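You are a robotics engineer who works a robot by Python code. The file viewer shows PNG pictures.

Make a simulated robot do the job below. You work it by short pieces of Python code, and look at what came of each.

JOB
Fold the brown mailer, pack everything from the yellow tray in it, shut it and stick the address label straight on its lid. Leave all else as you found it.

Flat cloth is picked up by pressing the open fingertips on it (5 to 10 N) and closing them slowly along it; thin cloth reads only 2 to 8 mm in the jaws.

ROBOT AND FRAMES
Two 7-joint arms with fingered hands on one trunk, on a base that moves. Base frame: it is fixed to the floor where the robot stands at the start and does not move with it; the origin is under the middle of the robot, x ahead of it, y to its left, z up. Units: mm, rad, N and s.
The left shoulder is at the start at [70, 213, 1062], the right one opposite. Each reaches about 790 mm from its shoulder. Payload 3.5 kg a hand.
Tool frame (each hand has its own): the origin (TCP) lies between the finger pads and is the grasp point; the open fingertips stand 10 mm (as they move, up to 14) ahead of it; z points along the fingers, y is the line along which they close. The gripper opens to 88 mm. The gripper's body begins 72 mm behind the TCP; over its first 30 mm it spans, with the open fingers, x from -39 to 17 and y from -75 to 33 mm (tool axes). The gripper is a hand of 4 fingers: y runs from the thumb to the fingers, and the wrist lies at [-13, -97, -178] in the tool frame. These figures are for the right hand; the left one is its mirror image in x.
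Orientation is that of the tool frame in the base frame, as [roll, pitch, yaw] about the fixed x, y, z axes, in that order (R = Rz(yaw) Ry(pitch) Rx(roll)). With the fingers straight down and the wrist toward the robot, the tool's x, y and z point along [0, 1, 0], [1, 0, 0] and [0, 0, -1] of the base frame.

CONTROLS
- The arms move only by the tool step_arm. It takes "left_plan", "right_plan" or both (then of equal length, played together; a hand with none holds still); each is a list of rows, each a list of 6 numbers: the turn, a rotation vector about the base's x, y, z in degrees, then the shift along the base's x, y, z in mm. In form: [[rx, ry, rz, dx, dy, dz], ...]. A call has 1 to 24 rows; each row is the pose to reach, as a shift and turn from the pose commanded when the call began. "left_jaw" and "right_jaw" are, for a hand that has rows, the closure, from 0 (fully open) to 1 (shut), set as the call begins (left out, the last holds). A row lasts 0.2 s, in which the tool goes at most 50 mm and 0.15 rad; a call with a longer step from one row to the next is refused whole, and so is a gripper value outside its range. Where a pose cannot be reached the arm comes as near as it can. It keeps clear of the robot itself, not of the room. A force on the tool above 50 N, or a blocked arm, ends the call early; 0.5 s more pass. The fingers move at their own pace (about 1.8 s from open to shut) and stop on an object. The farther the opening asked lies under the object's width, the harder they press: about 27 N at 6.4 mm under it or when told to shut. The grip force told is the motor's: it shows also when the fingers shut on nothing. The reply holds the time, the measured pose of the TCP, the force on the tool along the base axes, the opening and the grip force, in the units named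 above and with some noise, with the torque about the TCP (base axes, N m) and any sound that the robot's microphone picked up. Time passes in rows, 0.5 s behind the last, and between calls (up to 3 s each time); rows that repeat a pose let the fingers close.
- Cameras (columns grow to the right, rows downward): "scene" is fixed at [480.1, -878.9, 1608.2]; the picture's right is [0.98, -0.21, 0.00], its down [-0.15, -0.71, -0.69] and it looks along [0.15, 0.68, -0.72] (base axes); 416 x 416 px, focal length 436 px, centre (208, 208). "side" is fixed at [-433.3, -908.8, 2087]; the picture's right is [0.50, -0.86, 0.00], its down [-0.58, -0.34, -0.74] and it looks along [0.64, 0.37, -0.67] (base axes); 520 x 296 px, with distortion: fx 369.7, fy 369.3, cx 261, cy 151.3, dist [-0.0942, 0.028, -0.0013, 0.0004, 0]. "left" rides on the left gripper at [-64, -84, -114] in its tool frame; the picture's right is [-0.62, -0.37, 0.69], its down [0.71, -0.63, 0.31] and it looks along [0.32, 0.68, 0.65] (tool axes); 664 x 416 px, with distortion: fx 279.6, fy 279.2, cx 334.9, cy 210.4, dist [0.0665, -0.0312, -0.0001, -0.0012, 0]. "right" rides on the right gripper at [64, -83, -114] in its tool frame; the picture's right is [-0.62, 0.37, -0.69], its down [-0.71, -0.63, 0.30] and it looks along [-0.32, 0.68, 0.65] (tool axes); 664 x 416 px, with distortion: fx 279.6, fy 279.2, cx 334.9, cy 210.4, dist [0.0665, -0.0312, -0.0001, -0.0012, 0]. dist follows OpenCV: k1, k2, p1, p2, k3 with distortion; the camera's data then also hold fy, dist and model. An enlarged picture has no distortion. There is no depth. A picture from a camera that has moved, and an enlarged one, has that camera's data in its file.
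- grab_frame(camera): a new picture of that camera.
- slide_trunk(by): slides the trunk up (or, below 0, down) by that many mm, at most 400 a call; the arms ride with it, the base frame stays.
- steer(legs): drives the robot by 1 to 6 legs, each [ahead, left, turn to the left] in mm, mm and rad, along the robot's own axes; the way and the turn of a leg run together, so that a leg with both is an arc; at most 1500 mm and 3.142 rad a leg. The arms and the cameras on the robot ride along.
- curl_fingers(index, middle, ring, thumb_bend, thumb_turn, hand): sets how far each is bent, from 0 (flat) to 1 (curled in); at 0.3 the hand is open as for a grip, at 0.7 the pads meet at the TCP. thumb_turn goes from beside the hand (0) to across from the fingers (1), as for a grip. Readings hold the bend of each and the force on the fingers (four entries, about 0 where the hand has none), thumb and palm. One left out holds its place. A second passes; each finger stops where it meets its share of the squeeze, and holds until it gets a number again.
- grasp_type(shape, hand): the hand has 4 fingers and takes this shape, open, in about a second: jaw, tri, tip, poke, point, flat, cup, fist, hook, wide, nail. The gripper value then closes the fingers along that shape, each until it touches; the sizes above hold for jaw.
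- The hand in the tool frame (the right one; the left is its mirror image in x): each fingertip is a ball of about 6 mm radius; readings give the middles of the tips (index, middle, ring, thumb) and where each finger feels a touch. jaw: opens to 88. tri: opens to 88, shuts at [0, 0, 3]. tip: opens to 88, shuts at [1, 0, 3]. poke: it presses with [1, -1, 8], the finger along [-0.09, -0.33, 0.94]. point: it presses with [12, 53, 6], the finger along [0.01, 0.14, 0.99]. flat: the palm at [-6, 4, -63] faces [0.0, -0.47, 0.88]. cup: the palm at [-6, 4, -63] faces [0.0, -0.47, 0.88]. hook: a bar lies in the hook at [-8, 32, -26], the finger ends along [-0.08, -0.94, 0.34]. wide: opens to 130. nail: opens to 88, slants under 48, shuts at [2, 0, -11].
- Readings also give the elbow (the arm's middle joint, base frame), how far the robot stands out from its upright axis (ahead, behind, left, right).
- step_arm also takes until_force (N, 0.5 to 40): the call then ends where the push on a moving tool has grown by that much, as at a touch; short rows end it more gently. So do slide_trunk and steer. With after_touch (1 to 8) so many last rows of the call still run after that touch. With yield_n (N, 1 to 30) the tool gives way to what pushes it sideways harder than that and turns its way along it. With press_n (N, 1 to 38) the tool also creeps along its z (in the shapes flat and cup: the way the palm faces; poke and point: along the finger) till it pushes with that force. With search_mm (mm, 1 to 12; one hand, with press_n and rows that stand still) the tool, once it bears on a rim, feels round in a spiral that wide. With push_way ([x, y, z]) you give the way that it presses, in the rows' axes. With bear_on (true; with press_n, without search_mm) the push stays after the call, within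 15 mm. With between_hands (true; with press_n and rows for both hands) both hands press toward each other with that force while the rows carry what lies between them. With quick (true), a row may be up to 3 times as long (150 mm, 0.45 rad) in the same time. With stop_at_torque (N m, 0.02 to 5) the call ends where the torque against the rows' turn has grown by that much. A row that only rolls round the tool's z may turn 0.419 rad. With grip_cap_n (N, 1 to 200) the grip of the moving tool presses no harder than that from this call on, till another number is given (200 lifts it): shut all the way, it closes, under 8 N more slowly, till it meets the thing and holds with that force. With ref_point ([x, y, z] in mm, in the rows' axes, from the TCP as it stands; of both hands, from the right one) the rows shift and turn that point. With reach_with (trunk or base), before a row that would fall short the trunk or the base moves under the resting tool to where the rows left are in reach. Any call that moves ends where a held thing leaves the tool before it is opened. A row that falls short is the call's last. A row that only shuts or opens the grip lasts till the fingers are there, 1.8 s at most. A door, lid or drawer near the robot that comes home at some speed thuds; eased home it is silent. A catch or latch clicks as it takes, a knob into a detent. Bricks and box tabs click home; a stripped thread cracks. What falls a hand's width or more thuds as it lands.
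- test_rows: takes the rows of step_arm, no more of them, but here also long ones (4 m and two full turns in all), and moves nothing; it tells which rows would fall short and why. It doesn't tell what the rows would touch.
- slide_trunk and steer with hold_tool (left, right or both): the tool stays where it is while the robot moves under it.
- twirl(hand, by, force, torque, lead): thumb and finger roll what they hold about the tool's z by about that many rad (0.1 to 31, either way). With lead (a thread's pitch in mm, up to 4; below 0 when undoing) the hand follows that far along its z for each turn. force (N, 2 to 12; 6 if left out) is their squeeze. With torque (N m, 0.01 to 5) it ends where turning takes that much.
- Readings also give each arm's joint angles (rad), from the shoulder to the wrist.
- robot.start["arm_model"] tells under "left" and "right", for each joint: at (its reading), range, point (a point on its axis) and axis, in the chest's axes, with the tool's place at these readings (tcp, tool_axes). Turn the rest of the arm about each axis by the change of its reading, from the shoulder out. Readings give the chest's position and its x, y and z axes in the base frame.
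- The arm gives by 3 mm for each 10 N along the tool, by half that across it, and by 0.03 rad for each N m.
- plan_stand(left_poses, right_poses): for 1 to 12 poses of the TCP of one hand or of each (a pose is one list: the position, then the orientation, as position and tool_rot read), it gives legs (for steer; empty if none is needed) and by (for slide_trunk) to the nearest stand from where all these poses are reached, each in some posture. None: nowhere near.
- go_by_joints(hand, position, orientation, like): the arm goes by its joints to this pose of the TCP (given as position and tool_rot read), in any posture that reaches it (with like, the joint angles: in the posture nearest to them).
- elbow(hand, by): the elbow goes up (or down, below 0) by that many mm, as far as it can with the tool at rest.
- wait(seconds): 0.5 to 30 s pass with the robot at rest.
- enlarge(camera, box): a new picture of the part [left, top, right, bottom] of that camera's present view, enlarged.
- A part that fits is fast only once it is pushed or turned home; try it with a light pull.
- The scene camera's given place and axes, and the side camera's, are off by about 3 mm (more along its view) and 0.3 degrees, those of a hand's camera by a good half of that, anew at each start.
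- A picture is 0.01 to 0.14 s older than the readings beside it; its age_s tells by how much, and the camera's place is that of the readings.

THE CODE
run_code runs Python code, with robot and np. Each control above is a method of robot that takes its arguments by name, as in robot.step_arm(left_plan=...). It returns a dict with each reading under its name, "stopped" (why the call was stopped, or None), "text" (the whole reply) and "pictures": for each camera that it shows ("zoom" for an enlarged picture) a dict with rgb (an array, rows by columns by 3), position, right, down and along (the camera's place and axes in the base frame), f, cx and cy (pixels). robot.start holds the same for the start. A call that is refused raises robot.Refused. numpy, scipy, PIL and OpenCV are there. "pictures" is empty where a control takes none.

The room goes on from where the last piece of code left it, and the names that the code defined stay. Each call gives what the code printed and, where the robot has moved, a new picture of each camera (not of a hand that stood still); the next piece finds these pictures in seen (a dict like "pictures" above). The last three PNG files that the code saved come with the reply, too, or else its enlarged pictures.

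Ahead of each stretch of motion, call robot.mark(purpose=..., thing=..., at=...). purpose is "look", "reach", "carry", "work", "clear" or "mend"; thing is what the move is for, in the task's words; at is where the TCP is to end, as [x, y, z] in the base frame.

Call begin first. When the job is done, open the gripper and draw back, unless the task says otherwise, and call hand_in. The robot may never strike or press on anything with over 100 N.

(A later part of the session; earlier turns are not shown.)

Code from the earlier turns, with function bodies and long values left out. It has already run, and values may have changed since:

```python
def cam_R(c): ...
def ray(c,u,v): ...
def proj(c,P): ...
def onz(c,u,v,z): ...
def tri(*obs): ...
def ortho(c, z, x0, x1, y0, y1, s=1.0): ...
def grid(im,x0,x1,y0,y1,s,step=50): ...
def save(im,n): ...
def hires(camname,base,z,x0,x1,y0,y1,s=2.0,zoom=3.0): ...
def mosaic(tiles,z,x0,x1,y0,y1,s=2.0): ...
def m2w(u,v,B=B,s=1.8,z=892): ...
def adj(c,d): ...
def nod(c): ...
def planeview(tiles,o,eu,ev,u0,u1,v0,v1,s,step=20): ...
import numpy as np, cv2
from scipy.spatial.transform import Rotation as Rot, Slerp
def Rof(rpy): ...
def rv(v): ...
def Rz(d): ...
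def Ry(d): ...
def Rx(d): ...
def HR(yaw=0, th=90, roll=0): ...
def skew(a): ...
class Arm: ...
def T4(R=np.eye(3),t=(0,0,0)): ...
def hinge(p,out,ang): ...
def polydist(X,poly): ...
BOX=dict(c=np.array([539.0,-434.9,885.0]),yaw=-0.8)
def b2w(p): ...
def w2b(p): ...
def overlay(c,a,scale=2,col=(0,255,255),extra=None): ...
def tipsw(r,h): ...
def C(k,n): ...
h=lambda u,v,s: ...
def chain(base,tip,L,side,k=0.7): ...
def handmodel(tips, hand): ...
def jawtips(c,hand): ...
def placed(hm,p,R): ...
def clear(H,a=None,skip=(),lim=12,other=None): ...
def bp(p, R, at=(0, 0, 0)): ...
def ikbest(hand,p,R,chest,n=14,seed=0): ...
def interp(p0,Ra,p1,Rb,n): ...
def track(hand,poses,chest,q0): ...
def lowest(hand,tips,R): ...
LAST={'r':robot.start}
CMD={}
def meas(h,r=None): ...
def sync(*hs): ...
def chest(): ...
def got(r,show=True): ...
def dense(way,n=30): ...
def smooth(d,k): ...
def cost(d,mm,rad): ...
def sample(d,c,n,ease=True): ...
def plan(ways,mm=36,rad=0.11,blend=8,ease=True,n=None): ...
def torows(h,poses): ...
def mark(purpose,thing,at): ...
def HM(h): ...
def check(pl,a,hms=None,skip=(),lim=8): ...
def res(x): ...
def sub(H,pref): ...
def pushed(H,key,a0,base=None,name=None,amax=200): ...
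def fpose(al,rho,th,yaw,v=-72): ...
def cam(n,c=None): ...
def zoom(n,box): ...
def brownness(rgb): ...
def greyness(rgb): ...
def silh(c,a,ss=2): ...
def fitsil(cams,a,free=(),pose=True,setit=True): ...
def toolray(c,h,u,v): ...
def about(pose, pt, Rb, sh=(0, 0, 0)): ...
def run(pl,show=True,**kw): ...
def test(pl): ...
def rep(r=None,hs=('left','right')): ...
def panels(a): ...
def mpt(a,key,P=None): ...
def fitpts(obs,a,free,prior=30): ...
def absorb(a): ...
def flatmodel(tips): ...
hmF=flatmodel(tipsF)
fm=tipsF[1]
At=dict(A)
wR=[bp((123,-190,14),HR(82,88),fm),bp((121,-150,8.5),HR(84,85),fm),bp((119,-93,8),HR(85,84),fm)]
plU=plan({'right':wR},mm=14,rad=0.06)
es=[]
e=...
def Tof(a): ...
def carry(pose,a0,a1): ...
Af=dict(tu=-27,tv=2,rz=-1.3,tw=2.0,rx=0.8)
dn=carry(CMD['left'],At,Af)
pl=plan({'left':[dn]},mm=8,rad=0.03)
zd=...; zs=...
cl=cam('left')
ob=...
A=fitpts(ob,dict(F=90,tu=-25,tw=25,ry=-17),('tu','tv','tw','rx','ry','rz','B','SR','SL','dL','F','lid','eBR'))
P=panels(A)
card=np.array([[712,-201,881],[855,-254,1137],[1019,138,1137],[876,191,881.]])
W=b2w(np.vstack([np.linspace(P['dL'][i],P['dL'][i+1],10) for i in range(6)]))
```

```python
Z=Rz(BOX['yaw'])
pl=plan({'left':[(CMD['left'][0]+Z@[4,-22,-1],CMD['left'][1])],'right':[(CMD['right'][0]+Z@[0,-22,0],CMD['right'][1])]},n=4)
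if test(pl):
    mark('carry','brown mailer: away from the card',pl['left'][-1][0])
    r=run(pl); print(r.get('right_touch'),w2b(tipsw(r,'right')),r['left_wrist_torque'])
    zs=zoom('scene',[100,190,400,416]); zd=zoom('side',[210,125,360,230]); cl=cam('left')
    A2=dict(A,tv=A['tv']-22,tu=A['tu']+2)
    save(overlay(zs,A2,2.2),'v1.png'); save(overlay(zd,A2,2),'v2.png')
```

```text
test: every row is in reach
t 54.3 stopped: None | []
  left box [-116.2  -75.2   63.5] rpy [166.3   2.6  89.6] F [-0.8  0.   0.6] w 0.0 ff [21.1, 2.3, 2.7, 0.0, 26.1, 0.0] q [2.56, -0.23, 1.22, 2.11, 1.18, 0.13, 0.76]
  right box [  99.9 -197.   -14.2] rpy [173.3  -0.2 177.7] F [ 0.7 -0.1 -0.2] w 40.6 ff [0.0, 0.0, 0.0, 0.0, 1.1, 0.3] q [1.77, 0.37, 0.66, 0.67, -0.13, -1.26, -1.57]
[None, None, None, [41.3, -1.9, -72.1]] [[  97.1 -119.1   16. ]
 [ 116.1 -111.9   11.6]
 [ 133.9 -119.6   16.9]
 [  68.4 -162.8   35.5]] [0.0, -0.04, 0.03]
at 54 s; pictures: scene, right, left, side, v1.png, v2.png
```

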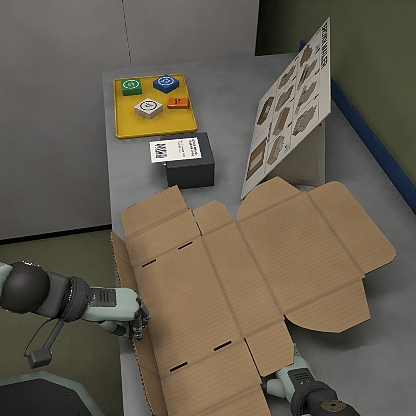

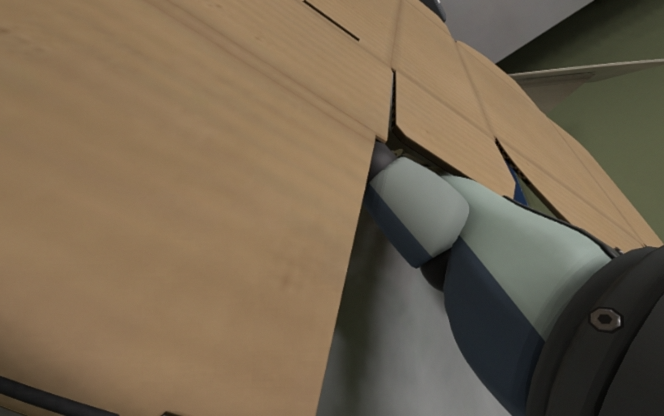

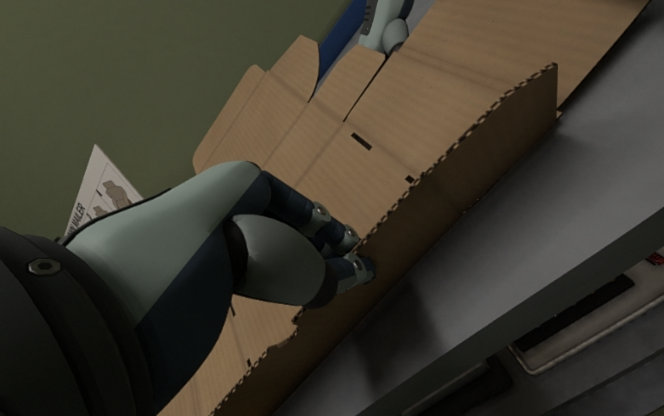

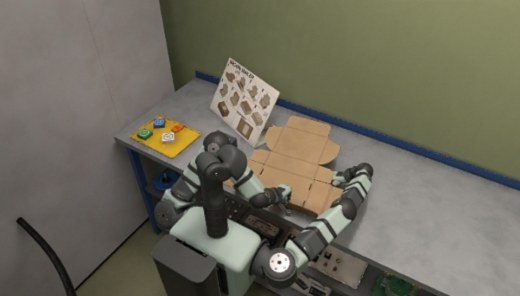

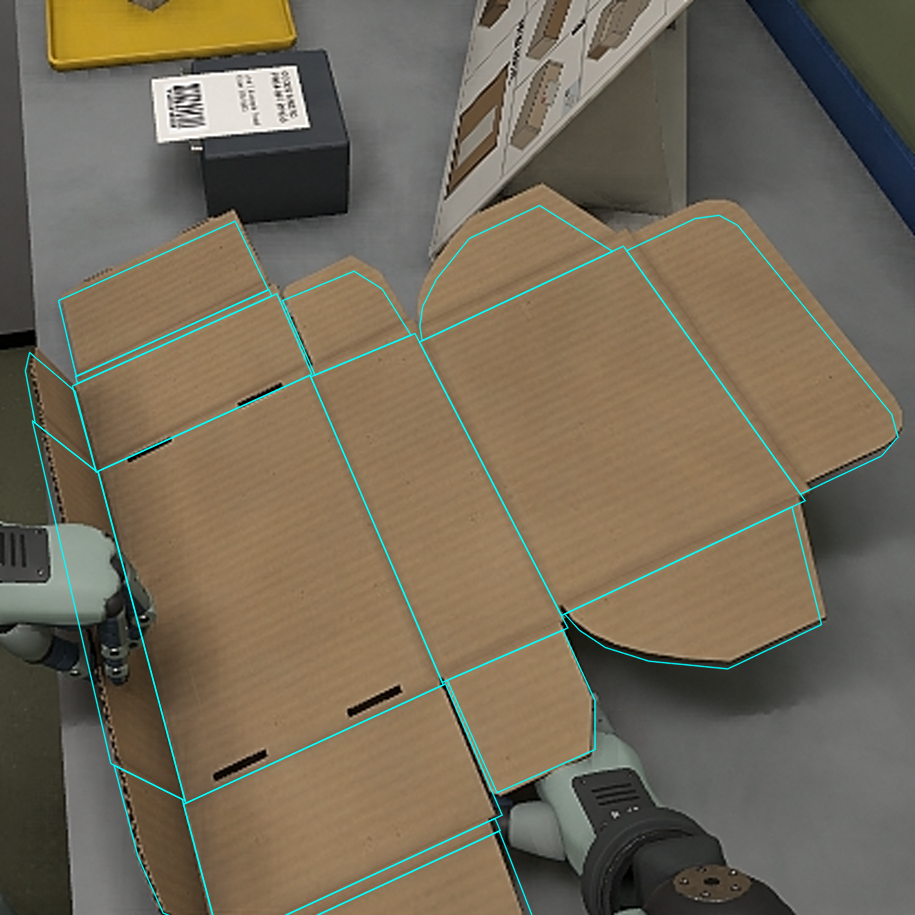

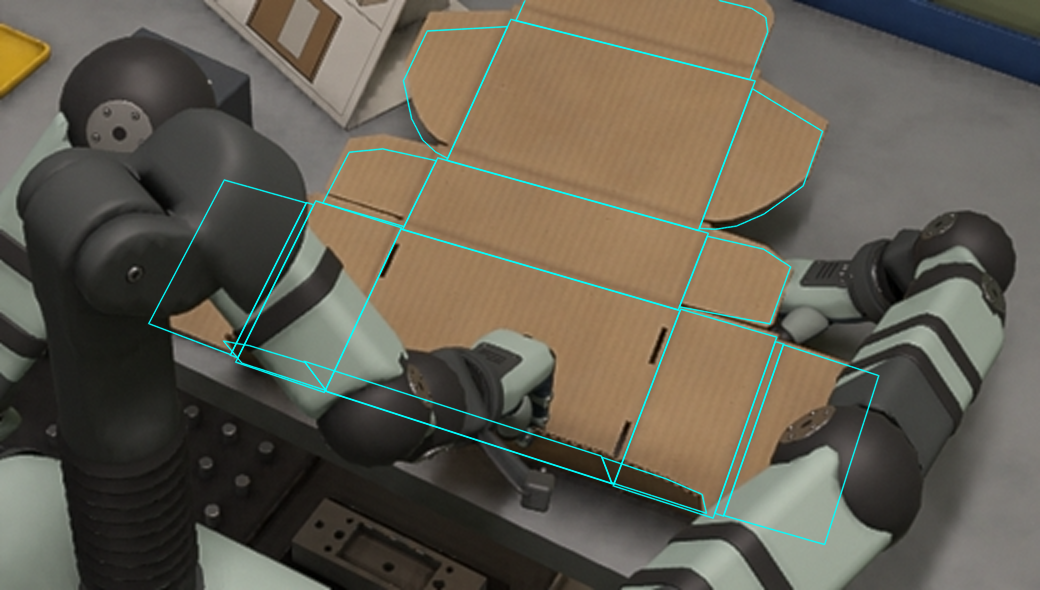

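```python
BOX['c']=b2w((-19,-14,0)); BOX['yaw']+=3.8; print(BOX)
At=dict(F=72,ry=-17.5,tw=23,tu=-3.5)
sync('left'); pL,RL=CMD['left']
fo=np.array([8.6,50.6,3.0]); hmO=handmodel(jawtips(0,'left'),'left')
hold3=bp((-40,22,7.5),HR(-15,94,3),fo)
way=[bp((-68,-25,62),HR(-10,86,0),fo),bp((-48,10,42),HR(-14,92,2),fo),(hold3[0]+[0,0,14],hold3[1])]
plL=plan({'left':way},n=9,blend=12)['left']; pl={'left':[CMD['left']]*3+plL}
check({'left':plL},At,{'left':hmO,'right':hmF},lim=4); test(pl)
H=placed(hmO,*hold3); print(clear(H,dict(F=72),lim=10)); print([(b,clear(H,dict(F=72,B=b),skip=('base','table','F'),lim=5)) for b in (115,125,130,135)])
```

```text
{'c': array([ 537. , -451.6,  881. ]), 'yaw': np.float64(6.668723910351814)}
left 9 rows; ik err 0.0 margin 0.20 q end [2.4 0.1 1.1 2.2 1.  0.  0.3]
   8 {'base': ('middle3', 3.7), 'F': ('thumb2', -1.2)}
test: every row is in reach
{'base': ('middle3', 1.6), 'F': ('thumb1', 5.0), 'table': ('middle3', 4.1)}
[(115, {}), (125, {}), (130, {}), (135, {'tuck': ('wrist', -4.8)})]
at 54 s; pictures: scene, side
```

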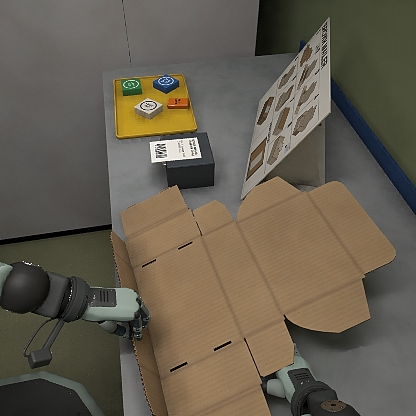

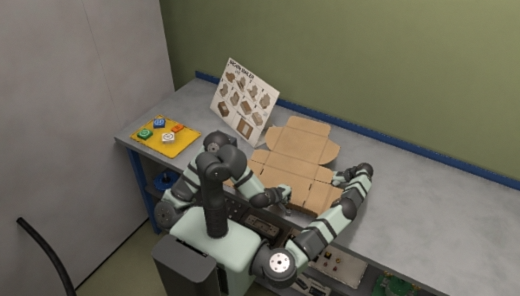

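```python
mark('reach','brown mailer: hold the base panel down',hold3[0])
r=run(pl,left_jaw=0.0); print(r.get('left_touch'),r.get('right_touch'),w2b(tipsw(r,'left')),w2b(tipsw(r,'right')))
zs=zoom('scene',[100,190,400,416]); zd=zoom('side',[210,125,360,230]); cl=cam('left')
save(overlay(zs,At,2.2),'v1.png'); save(overlay(zd,At,2),'v2.png')
```

```text
t 62.0 stopped: None | []
  left box [-90.2  25.7  26.4] rpy [-176.2   -3.1   81.6] F [-0.4 -0.7  0.3] w 83.1 ff [0.0, 0.9, 0.0, 0.1, 0.4, 0.0] q [2.42, 0.11, 1.1, 2.19, 1.03, 0.04, 0.29]
  right box [ 106.8 -190.1  -14.3] rpy [173.4  -0.4 177.7] F [-0.1 -0.2 -0.9] w 40.8 ff [0.0, 0.0, 0.0, 0.0, 0.0, 0.9] q [1.78, 0.37, 0.65, 0.68, -0.13, -1.26, -1.57]
[None, [6.3, 52.6, 9.7], None, [-1.6, -26.8, -42.1]] None [[ -42.9    8.1   20.8]
 [ -40.1   22.6   20.4]
 [ -35.6   34.9   24.5]
 [-139.8   38.2   28. ]] [[ 109.3 -112.1   15.8]
 [ 128.7 -106.2   11.3]
 [ 146.  -115.1   16.5]
 [  78.5 -153.    35.9]]
at 62 s; pictures: scene, left, side, v1.png, v2.png
```

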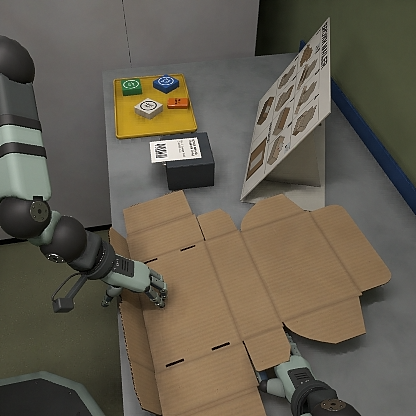

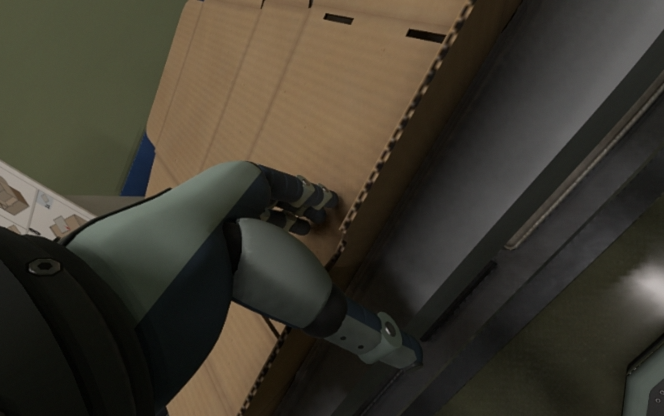

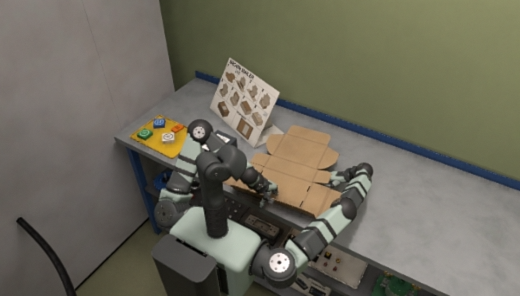

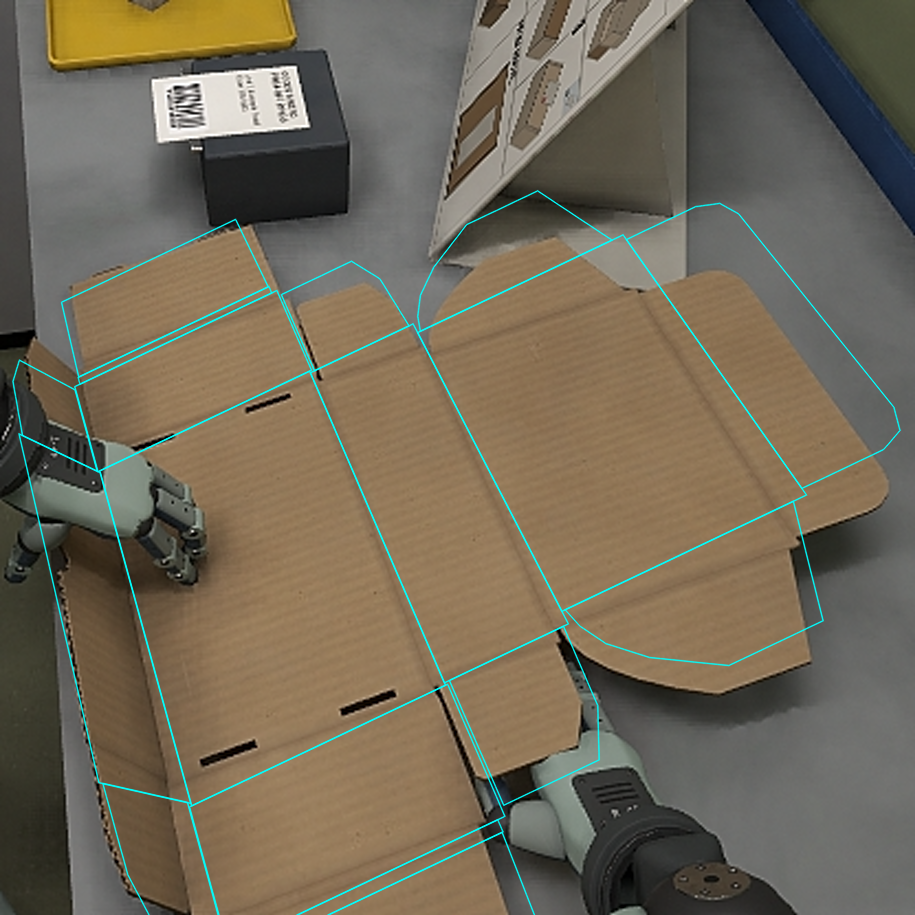

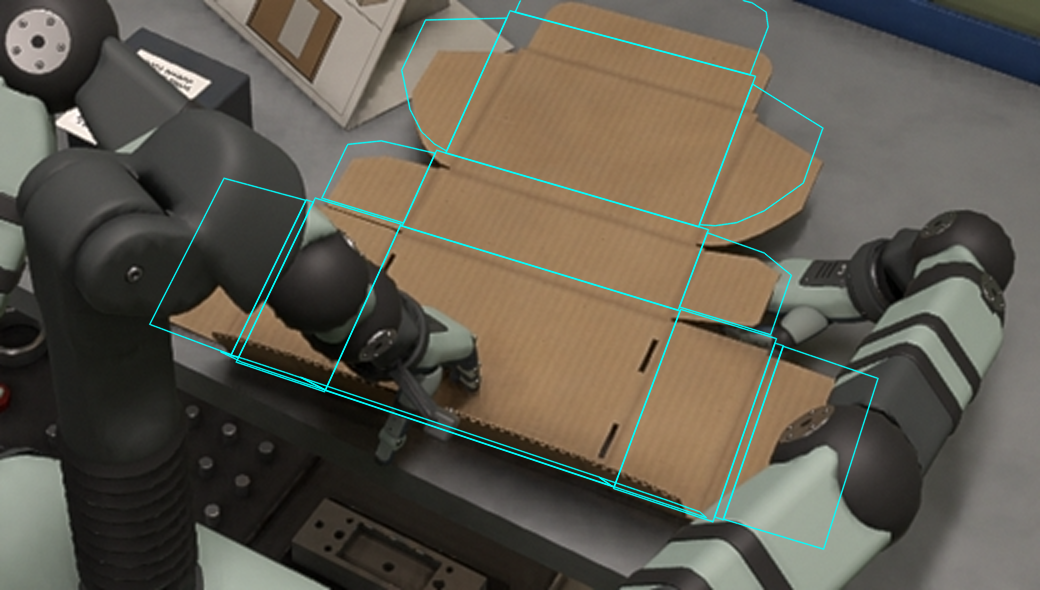

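```python
ob=[(zs,2.2,(481,778),('eBR',1)),(zs,2.2,(577,745),('eBR',2)),(zs,2.2,(719,693),('dR',4)),(zs,2.2,(811,661),('dR',5)),(zs,2.2,(798,535),('lid',3)),
(zs,2.2,(437,688),('base',1)),(zs,2.2,(368,702),'RB'),(zs,2.2,(228,753),'RF'),(zs,2.2,(268,403),'LB'),(zs,2.2,(71,287),('IL',3)),(zs,2.2,(251,226),('IL',2)),(zs,2.2,(555,238),('dL',5)),
(zd,2,(648,356),'RB'),(zd,2,(609,440),'RF'),(zd,2,(823,160),('dR',5)),(zd,2,(439,50),('dL',5)),(zd,2,(765,326),('eBR',1)),(zd,2,(169,325),('IL',3)),
(cl,1,(338,19),'RB'),(cl,1,(426,36),'RF')]
A=fitpts(ob,dict(F=72,tu=-5,tw=25,ry=-12),('tu','tv','tw','rx','ry','rz','B','SR','SL','dL','lid','eBR'))
save(overlay(zs,A,2.2),'v1.png'); save(overlay(zd,A,2),'v2.png')
P=panels(A); print(P['base'],P['B'],sep='\n'); print(clear(placed(hmF,*meas('right')),A,lim=25))
```

```text
{'tu': -3.6, 'tv': 7.1, 'tw': 18.8, 'rx': -1.6, 'ry': -10.7, 'rz': -2.5, 'B': -2.3, 'SR': 0.0, 'SL': 1.7, 'dL': -4.2, 'lid': 3.3, 'eBR': 20.6}
res mm [1.6, 1.2, 1.9, 2.0, 1.8, 1.4, 1.1, 1.6, 1.1, 1.2, 1.6, 0.7, 1.2, 0.3, 1.4, 1.7, 6.1, 22.7, 1.9, 3.2]
[[ -84.4 -106.7    6.6]
 [  66.2 -113.2   35.1]
 [  77.6  120.8   28.6]
 [ -73.   127.4    0.2]]
[[  66.3 -111.7   35. ]
 [  77.6  119.3   28.7]
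 [ 151.7  116.    39.6]
 [ 140.4 -115.1   46. ]]
{'B': ('index2', 6.3), 'lid': ('ring3', 22.1), 'eBR': ('palm', -8.5), 'dR': ('ring1', 12.7), 'SR': ('thumb2', -7.0), 'TR': ('thumb2', -3.2), 'IR': ('thumb2', -2.3), 'table': ('middle3', 7.8)}
at 62 s; pictures: v1.png, v2.png
```

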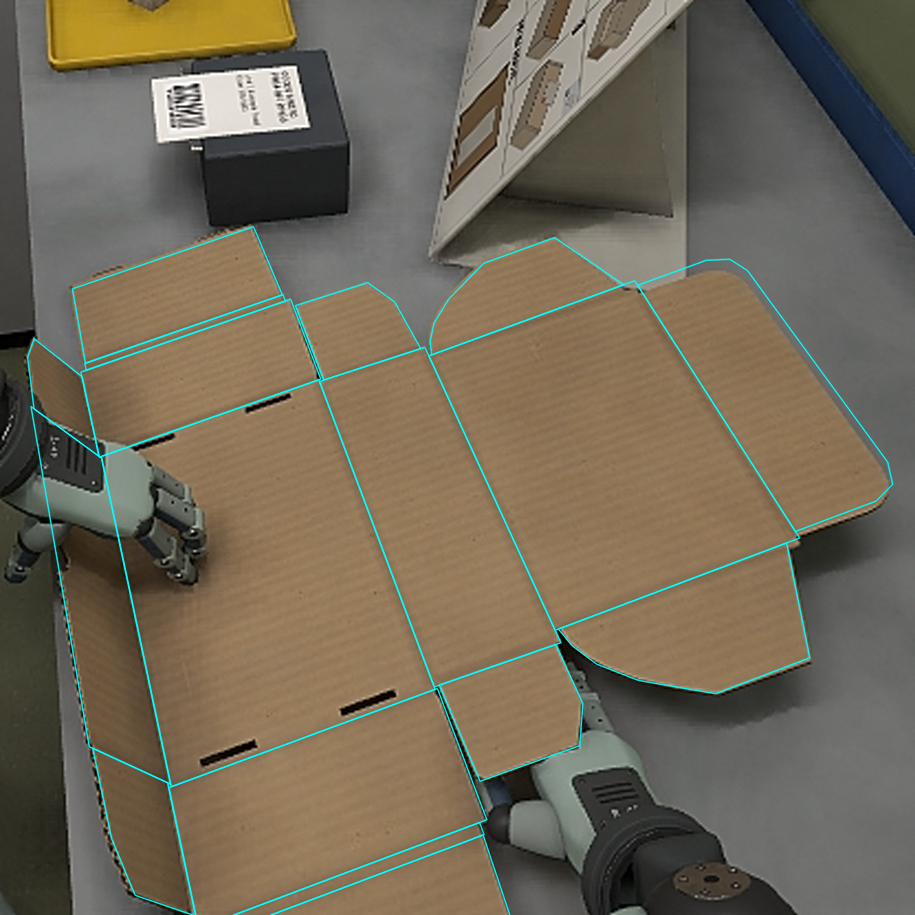

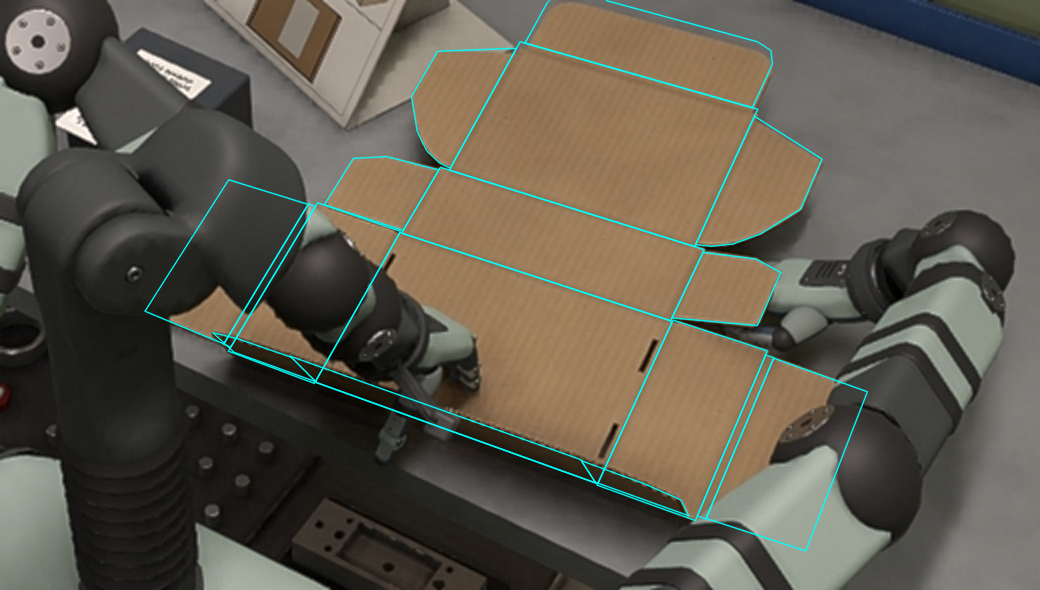

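```python
sync(); Z=Rz(BOX['yaw'])
pl=plan({'left':[(CMD['left'][0]+[0,0,-3],CMD['left'][1])],'right':[(CMD['right'][0]+Z@[4,21,-3.5],CMD['right'][1])]},n=4)
if test(pl):
    mark('reach','brown mailer: under the back wall',pl['right'][-1][0])
    r=run(pl); print(r.get('left_touch'),r.get('right_touch'),w2b(tipsw(r,'right')))
    zs=zoom('scene',[100,190,400,416]); save(overlay(zs,A,2.2),'v1.png')
```

```text
test: every row is in reach
t 63.4 stopped: None | []
  left box [-88.9  25.2  25.3] rpy [-176.2   -3.1   81.6] F [ 0.1 -0.3  0.9] w 83.1 ff [0.0, 0.9, 0.0, 0.0, 0.0, 0.0] q [2.42, 0.1, 1.1, 2.18, 1.03, 0.04, 0.29]
  right box [ 110.7 -170.3  -18.3] rpy [173.4  -0.4 177.7] F [ 0.8  0.8 -0.7] w 40.4 ff [0.0, 0.0, 0.0, 0.1, 0.1, 1.0] q [1.78, 0.34, 0.66, 0.7, -0.13, -1.23, -1.55]
[None, [5.0, 51.9, 10.0], None, None] None [[ 113.2  -92.3   11.8]
 [ 132.6  -86.4    7.3]
 [ 149.9  -95.3   12.5]
 [  84.2 -133.8   32.3]]
at 63 s; pictures: scene, right, side, v1.png
```

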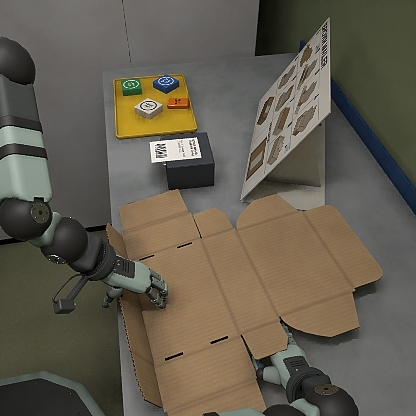

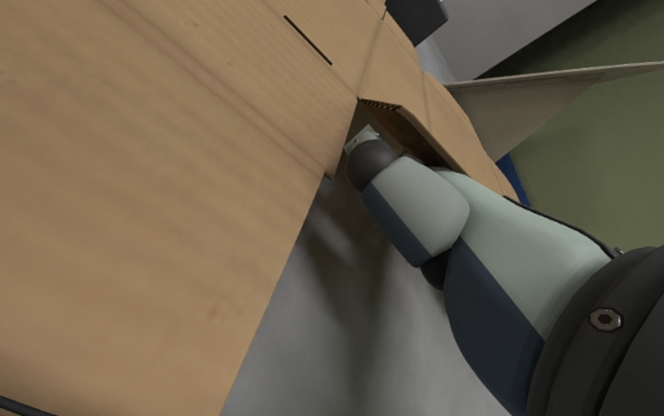

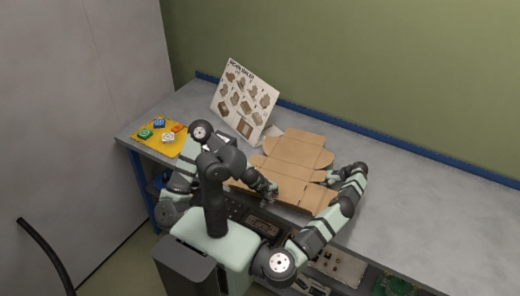

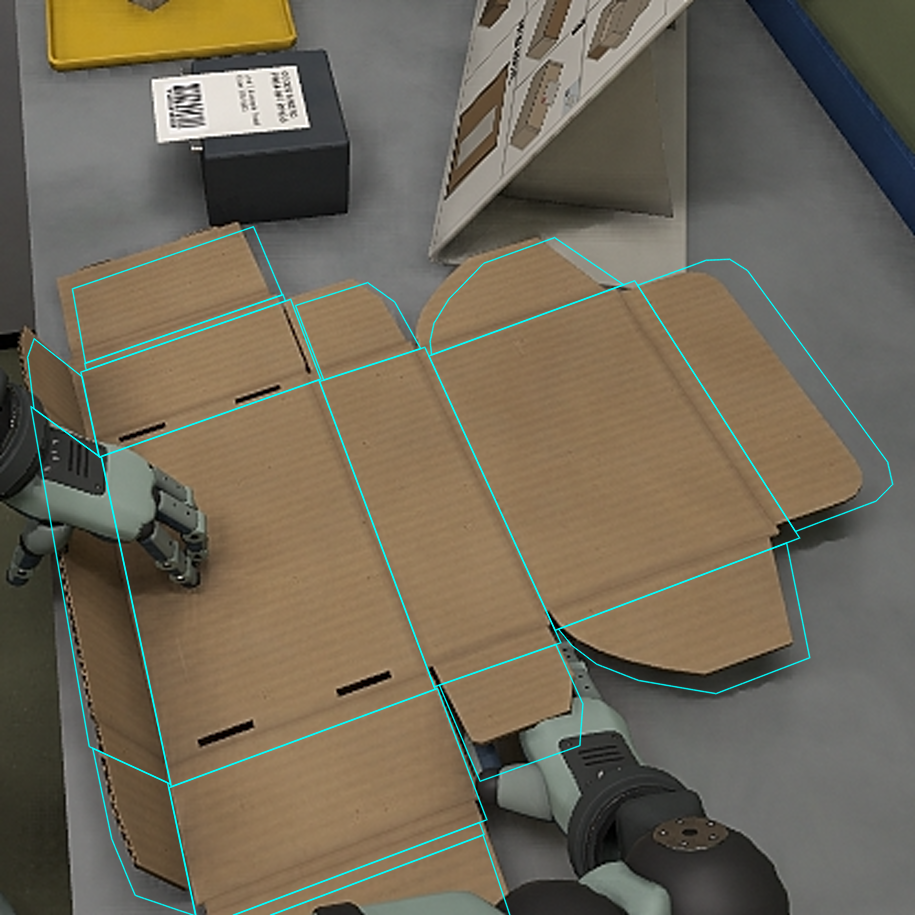

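```python
zd=zoom('side',[210,125,360,230]); cl=cam('left'); cr=cam('right')
save(cv2.resize(zd['rgb'],None,fx=2,fy=2,interpolation=cv2.INTER_CUBIC),'v1.png'); save(cv2.resize(cl['rgb'],None,fx=1.6,fy=1.6,interpolation=cv2.INTER_CUBIC),'v2.png')
zr=zoom('right',[260,0,540,240]); save(cv2.resize(zr['rgb'],None,fx=1.6,fy=1.6,interpolation=cv2.INTER_CUBIC),'v3.png')
```

```text
at 63 s; pictures: v1.png, v2.png, v3.png
```

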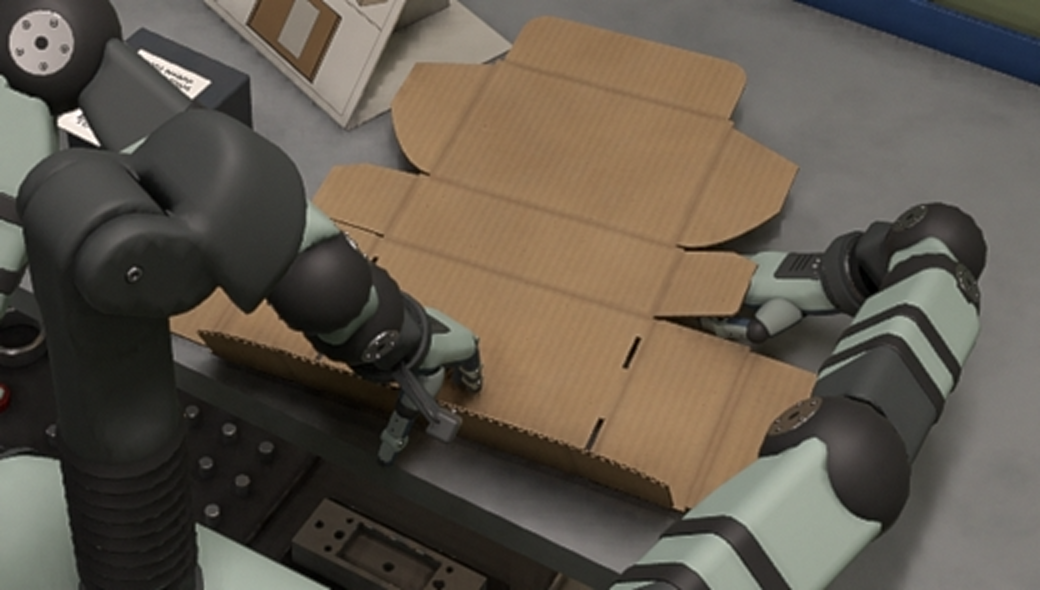

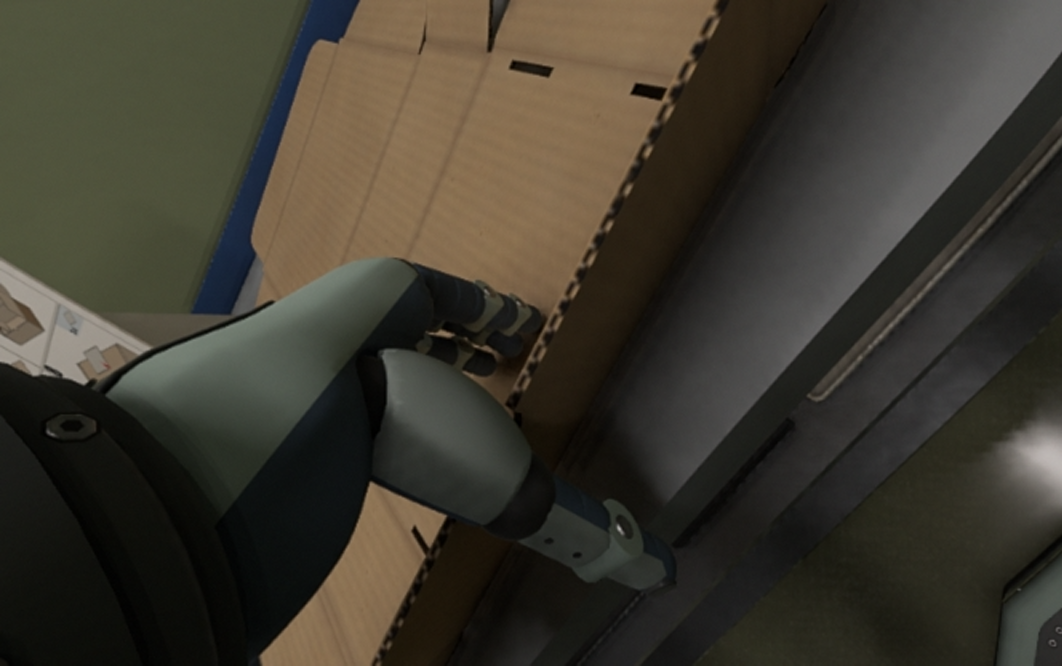

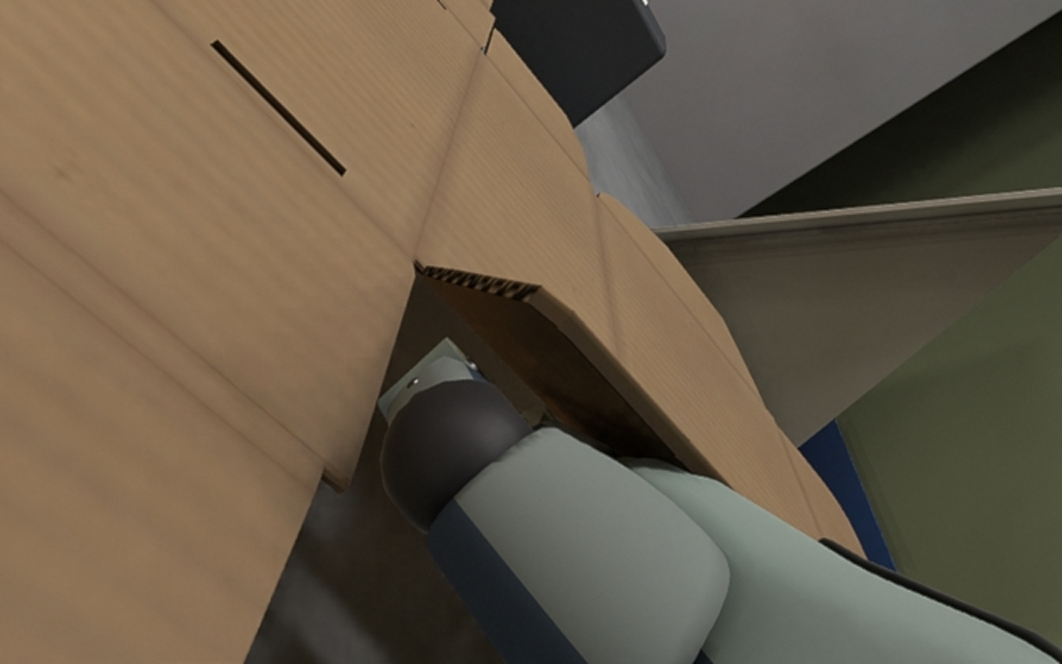

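```python
ob=[(zs,2.2,(475,742),('eBR',1)),(zs,2.2,(571,710),('eBR',2)),(zs,2.2,(707,673),('dR',4)),(zs,2.2,(792,642),('dR',5)),(zs,2.2,(777,523),('lid',3)),
(zs,2.2,(430,667),('base',1)),(zs,2.2,(364,683),'RB'),(zs,2.2,(226,734),'RF'),(zs,2.2,(258,394),'LB'),(zs,2.2,(142,432),'LF'),(zs,2.2,(58,278),('IL',3)),(zs,2.2,(237,223),('IL',2)),(zs,2.2,(538,238),('dL',5)),
(zd,2,(632,353),'RB'),(zd,2,(595,434),'RF'),(zd,2,(797,166),('dR',5)),(zd,2,(417,63),('dL',5)),
(cl,1.6,(531,69),'RB'),(cl,1.6,(492,51),('base',1)),(zr,1.6,(279,108),'RB'),(zr,1.6,(417,263),('base',1)),(zr,1.6,(344,488),('SR',2))]
A=fitpts(ob,dict(F=72,tu=-5,tw=20,ry=-10),('tu','tv','tw','rx','ry','rz','B','SR','SL','dL','lid','eBR'))
P=panels(A); print(P['base'],P['B'],P['eBR'],sep='\n'); print(clear(placed(hmF,*meas('right')),A,lim=25)); print(w2b(tipsw(LAST['r'],'left')))
```

```text
{'tu': -4.8, 'tv': 20.1, 'tw': 15.5, 'rx': -1.8, 'ry': -7.2, 'rz': -1.2, 'B': -2.8, 'SR': -1.1, 'SL': 2.3, 'dL': -3.6, 'lid': 4.9, 'eBR': 28.0}
res mm [0.6, 0.4, 3.5, 1.5, 2.0, 2.5, 0.5, 0.5, 0.5, 0.8, 0.7, 1.7, 1.8, 0.6, 0.8, 1.9, 1.4, 1.0, 0.7, 1.8, 0.3, 0.4]
[[-83.6 -95.5   8.3]
 [ 68.5 -98.6  27.6]
 [ 74.3 135.6  20.3]
 [-77.8 138.8   1. ]]
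[[ 68.6 -97.1  27.5]
 [ 74.3 134.1  20.3]
 [149.1 132.4  26.1]
 [143.3 -98.8  33.3]]
[[  71.5  -97.2   27.8]
 [  67.4 -159.9   63.6]
 [ 121.2 -161.1   67.7]
 [ 134.6 -139.4   56.1]
 [ 140.3  -98.8   33.1]]
{'B': ('index2', -1.0), 'lid': ('ring3', 13.1), 'eBR': ('palm', -7.3), 'dR': ('ring2', 4.4), 'SR': ('thumb2', -7.4), 'TR': ('thumb2', -1.3), 'IR': ('thumb1', 0.6), 'table': ('middle3', 3.8)}
[[ -41.5    7.6   19.7]
 [ -38.8   22.2   19.3]
 [ -34.2   34.4   23.4]
 [-138.4   37.7   26.9]]
at 63 s; pictures: none, as the robot has not moved
```

```python
mark('work','brown mailer: hold the base panel down',meas('left')[0]-[0,0,12])
r=got(robot.step_arm(left_plan=[[0]*6]*7,press_n=20,bear_on=True,push_way=[0,0,-1])); sync('left')
print(r.get('left_touch'),r.get('right_touch'),w2b(tipsw(r,'left')),w2b(tipsw(r,'right')),sep='\n')
zs=zoom('scene',[100,190,400,416]); zd=zoom('side',[210,125,360,230]); cl=cam('left'); zr=zoom('right',[260,0,540,240])
A2=dict(tu=-5,tv=20,rz=-1.2,F=72,B=22,eBR=35)
save(overlay(zs,A2,2.2),'v1.png'); save(overlay(zd,A2,2),'v2.png'); save(overlay(zr,A2,1.6),'v3.png')
```

```text
t 65.3 stopped: None | []
  left box [-89.4  24.6  16.4] rpy [-178.3   -3.3   81.9] F [-3.3  1.3 18.8] w 82.7 ff [0.1, 18.3, 0.1, 0.0, 0.0, 0.0] q [2.4, 0.08, 1.08, 2.2, 1.03, 0.11, 0.33]
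  right box [ 108.4 -171.   -20.2] rpy [173.9  -0.3 177.6] F [ 2.  -0.9 -4.6] w 40.4 ff [4.9, 0.0, 0.1, 0.1, 0.0, 0.0] q [1.77, 0.33, 0.65, 0.69, -0.13, -1.23, -1.55]
[None, [6.3, 52.1, 9.7], None, None]
[[10.7, 75.1, -35.5], None, None, None]
[[ -41.9    7.1   12.6]
 [ -38.3   21.8   12.5]
 [ -34.8   33.9   16.4]
 [-139.1   36.9   16.1]]
[[ 112.1  -92.     8.1]
 [ 130.5  -87.     4.6]
 [ 147.7  -95.8    9.9]
 [  81.9 -134.1   30. ]]
at 66 s; pictures: scene, left, side, v1.png, v2.png, v3.png
```

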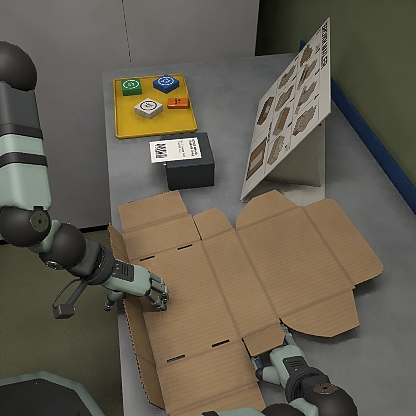

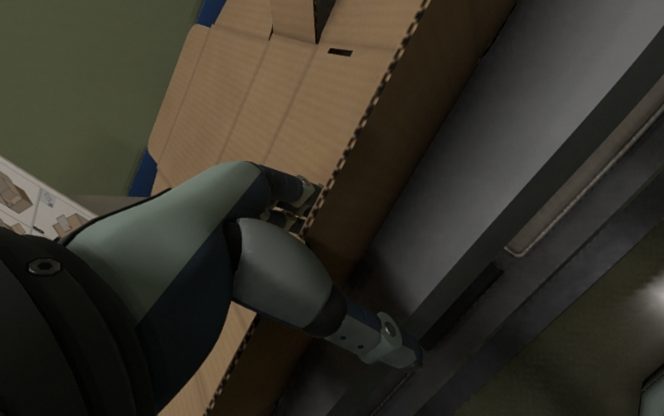

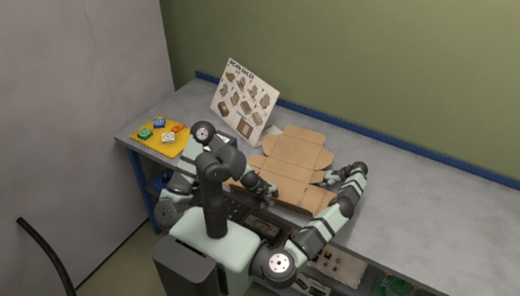

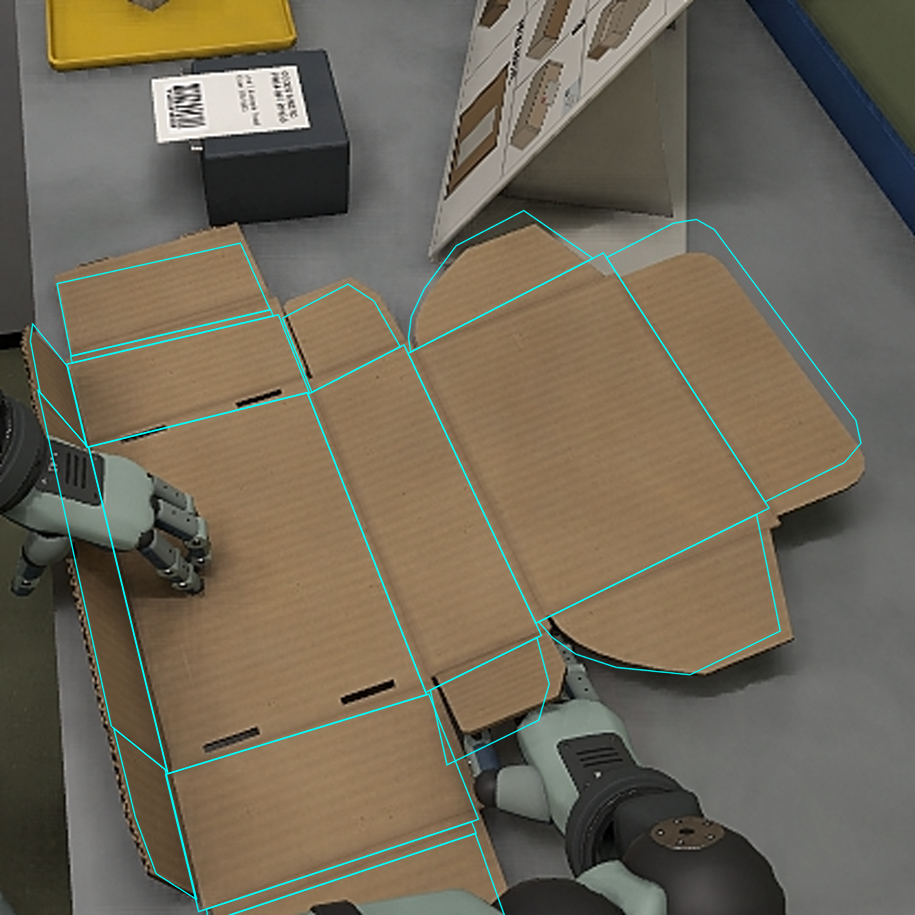

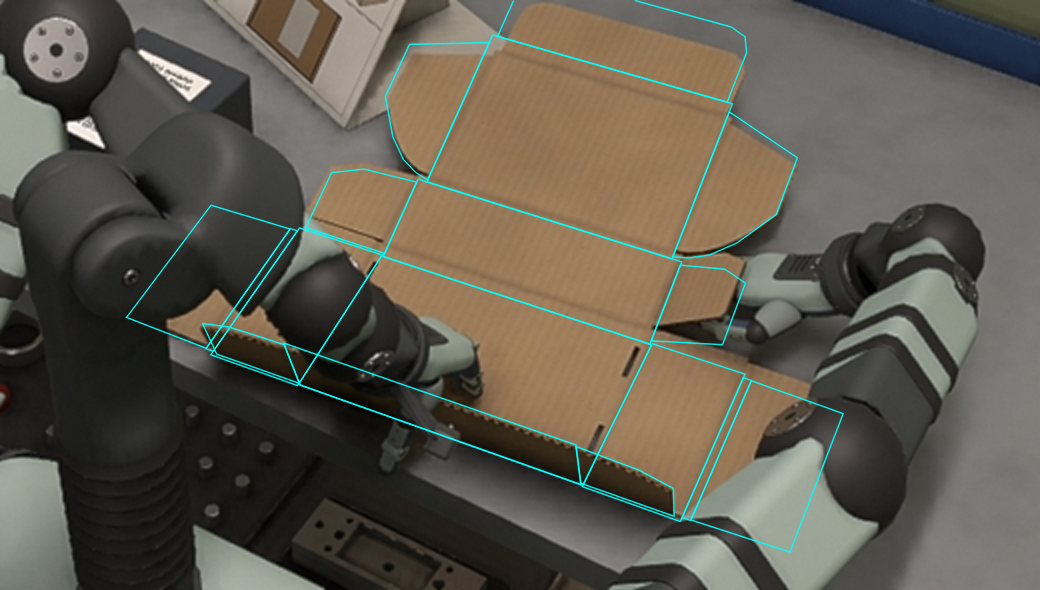

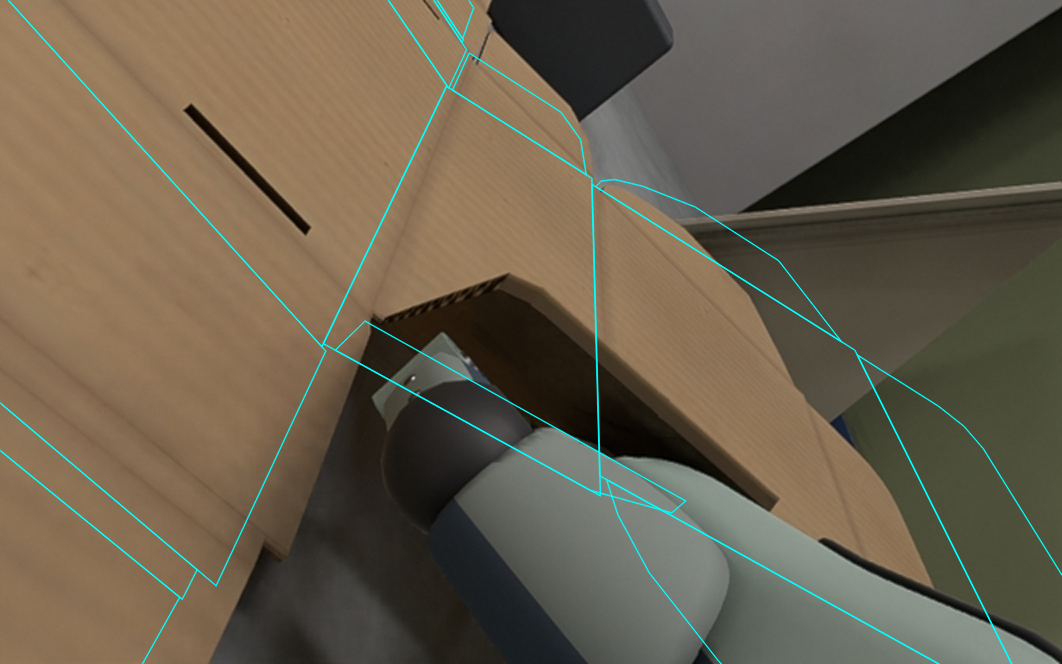

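```python
r=got(robot.step_arm(left_plan=[[0]*6]*5,press_n=28,bear_on=True,push_way=[0,0,-1])); sync('left')
print(r.get('left_touch'),r.get('right_touch'),w2b(tipsw(r,'left')),w2b(tipsw(r,'right')),r['right_fingertips'],sep='\n')
zs=zoom('scene',[100,190,400,416]); zd=zoom('side',[210,125,360,230]); cl=cam('left'); zr=zoom('right',[260,0,540,240])
A2=dict(tu=-5,tv=22,rz=-1.2,F=72,B=18,eBR=45)
save(overlay(zs,A2,2.2),'v1.png'); save(overlay(zd,A2,2),'v2.png'); save(overlay(zr,A2,1.6),'v3.png')
```

```text
t 67.3 stopped: None | []
  left box [-87.1  23.6  13.8] rpy [-179.2   -3.2   82.1] F [-6.3  2.7 25.3] w 82.0 ff [0.0, 25.6, 0.0, 0.0, 0.0, 0.1] q [2.4, 0.07, 1.08, 2.21, 1.04, 0.13, 0.34]
  right box [ 108.8 -170.9  -20.3] rpy [174.2  -0.4 177.2] F [ 3.2 -1.7 -5.1] w 40.1 ff [4.3, 2.8, 0.0, 0.1, 0.1, 0.0] q [1.77, 0.33, 0.65, 0.68, -0.12, -1.23, -1.55]
[None, [5.3, 51.8, 9.4], None, None]
[[11.3, 73.9, -34.1], [-6.0, 79.7, -34.5], None, None]
[[ -39.5    6.2   10.8]
 [ -36.4   20.4   11.3]
 [ -32.5   33.1   14.5]
 [-136.8   35.8   12.7]]
[[ 110.9  -91.8    8.2]
 [ 131.3  -84.2    8.7]
 [ 148.7  -95.8    9.4]
 [  82.7 -133.6   29.9]]
[[11.1, 80.8, -20.3], [-7.8, 91.7, -19.9], [-26.8, 83.2, -21.6], [32.2, 37.4, -46.4]]
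at 67 s; pictures: scene, side, v1.png, v2.png, v3.png
```

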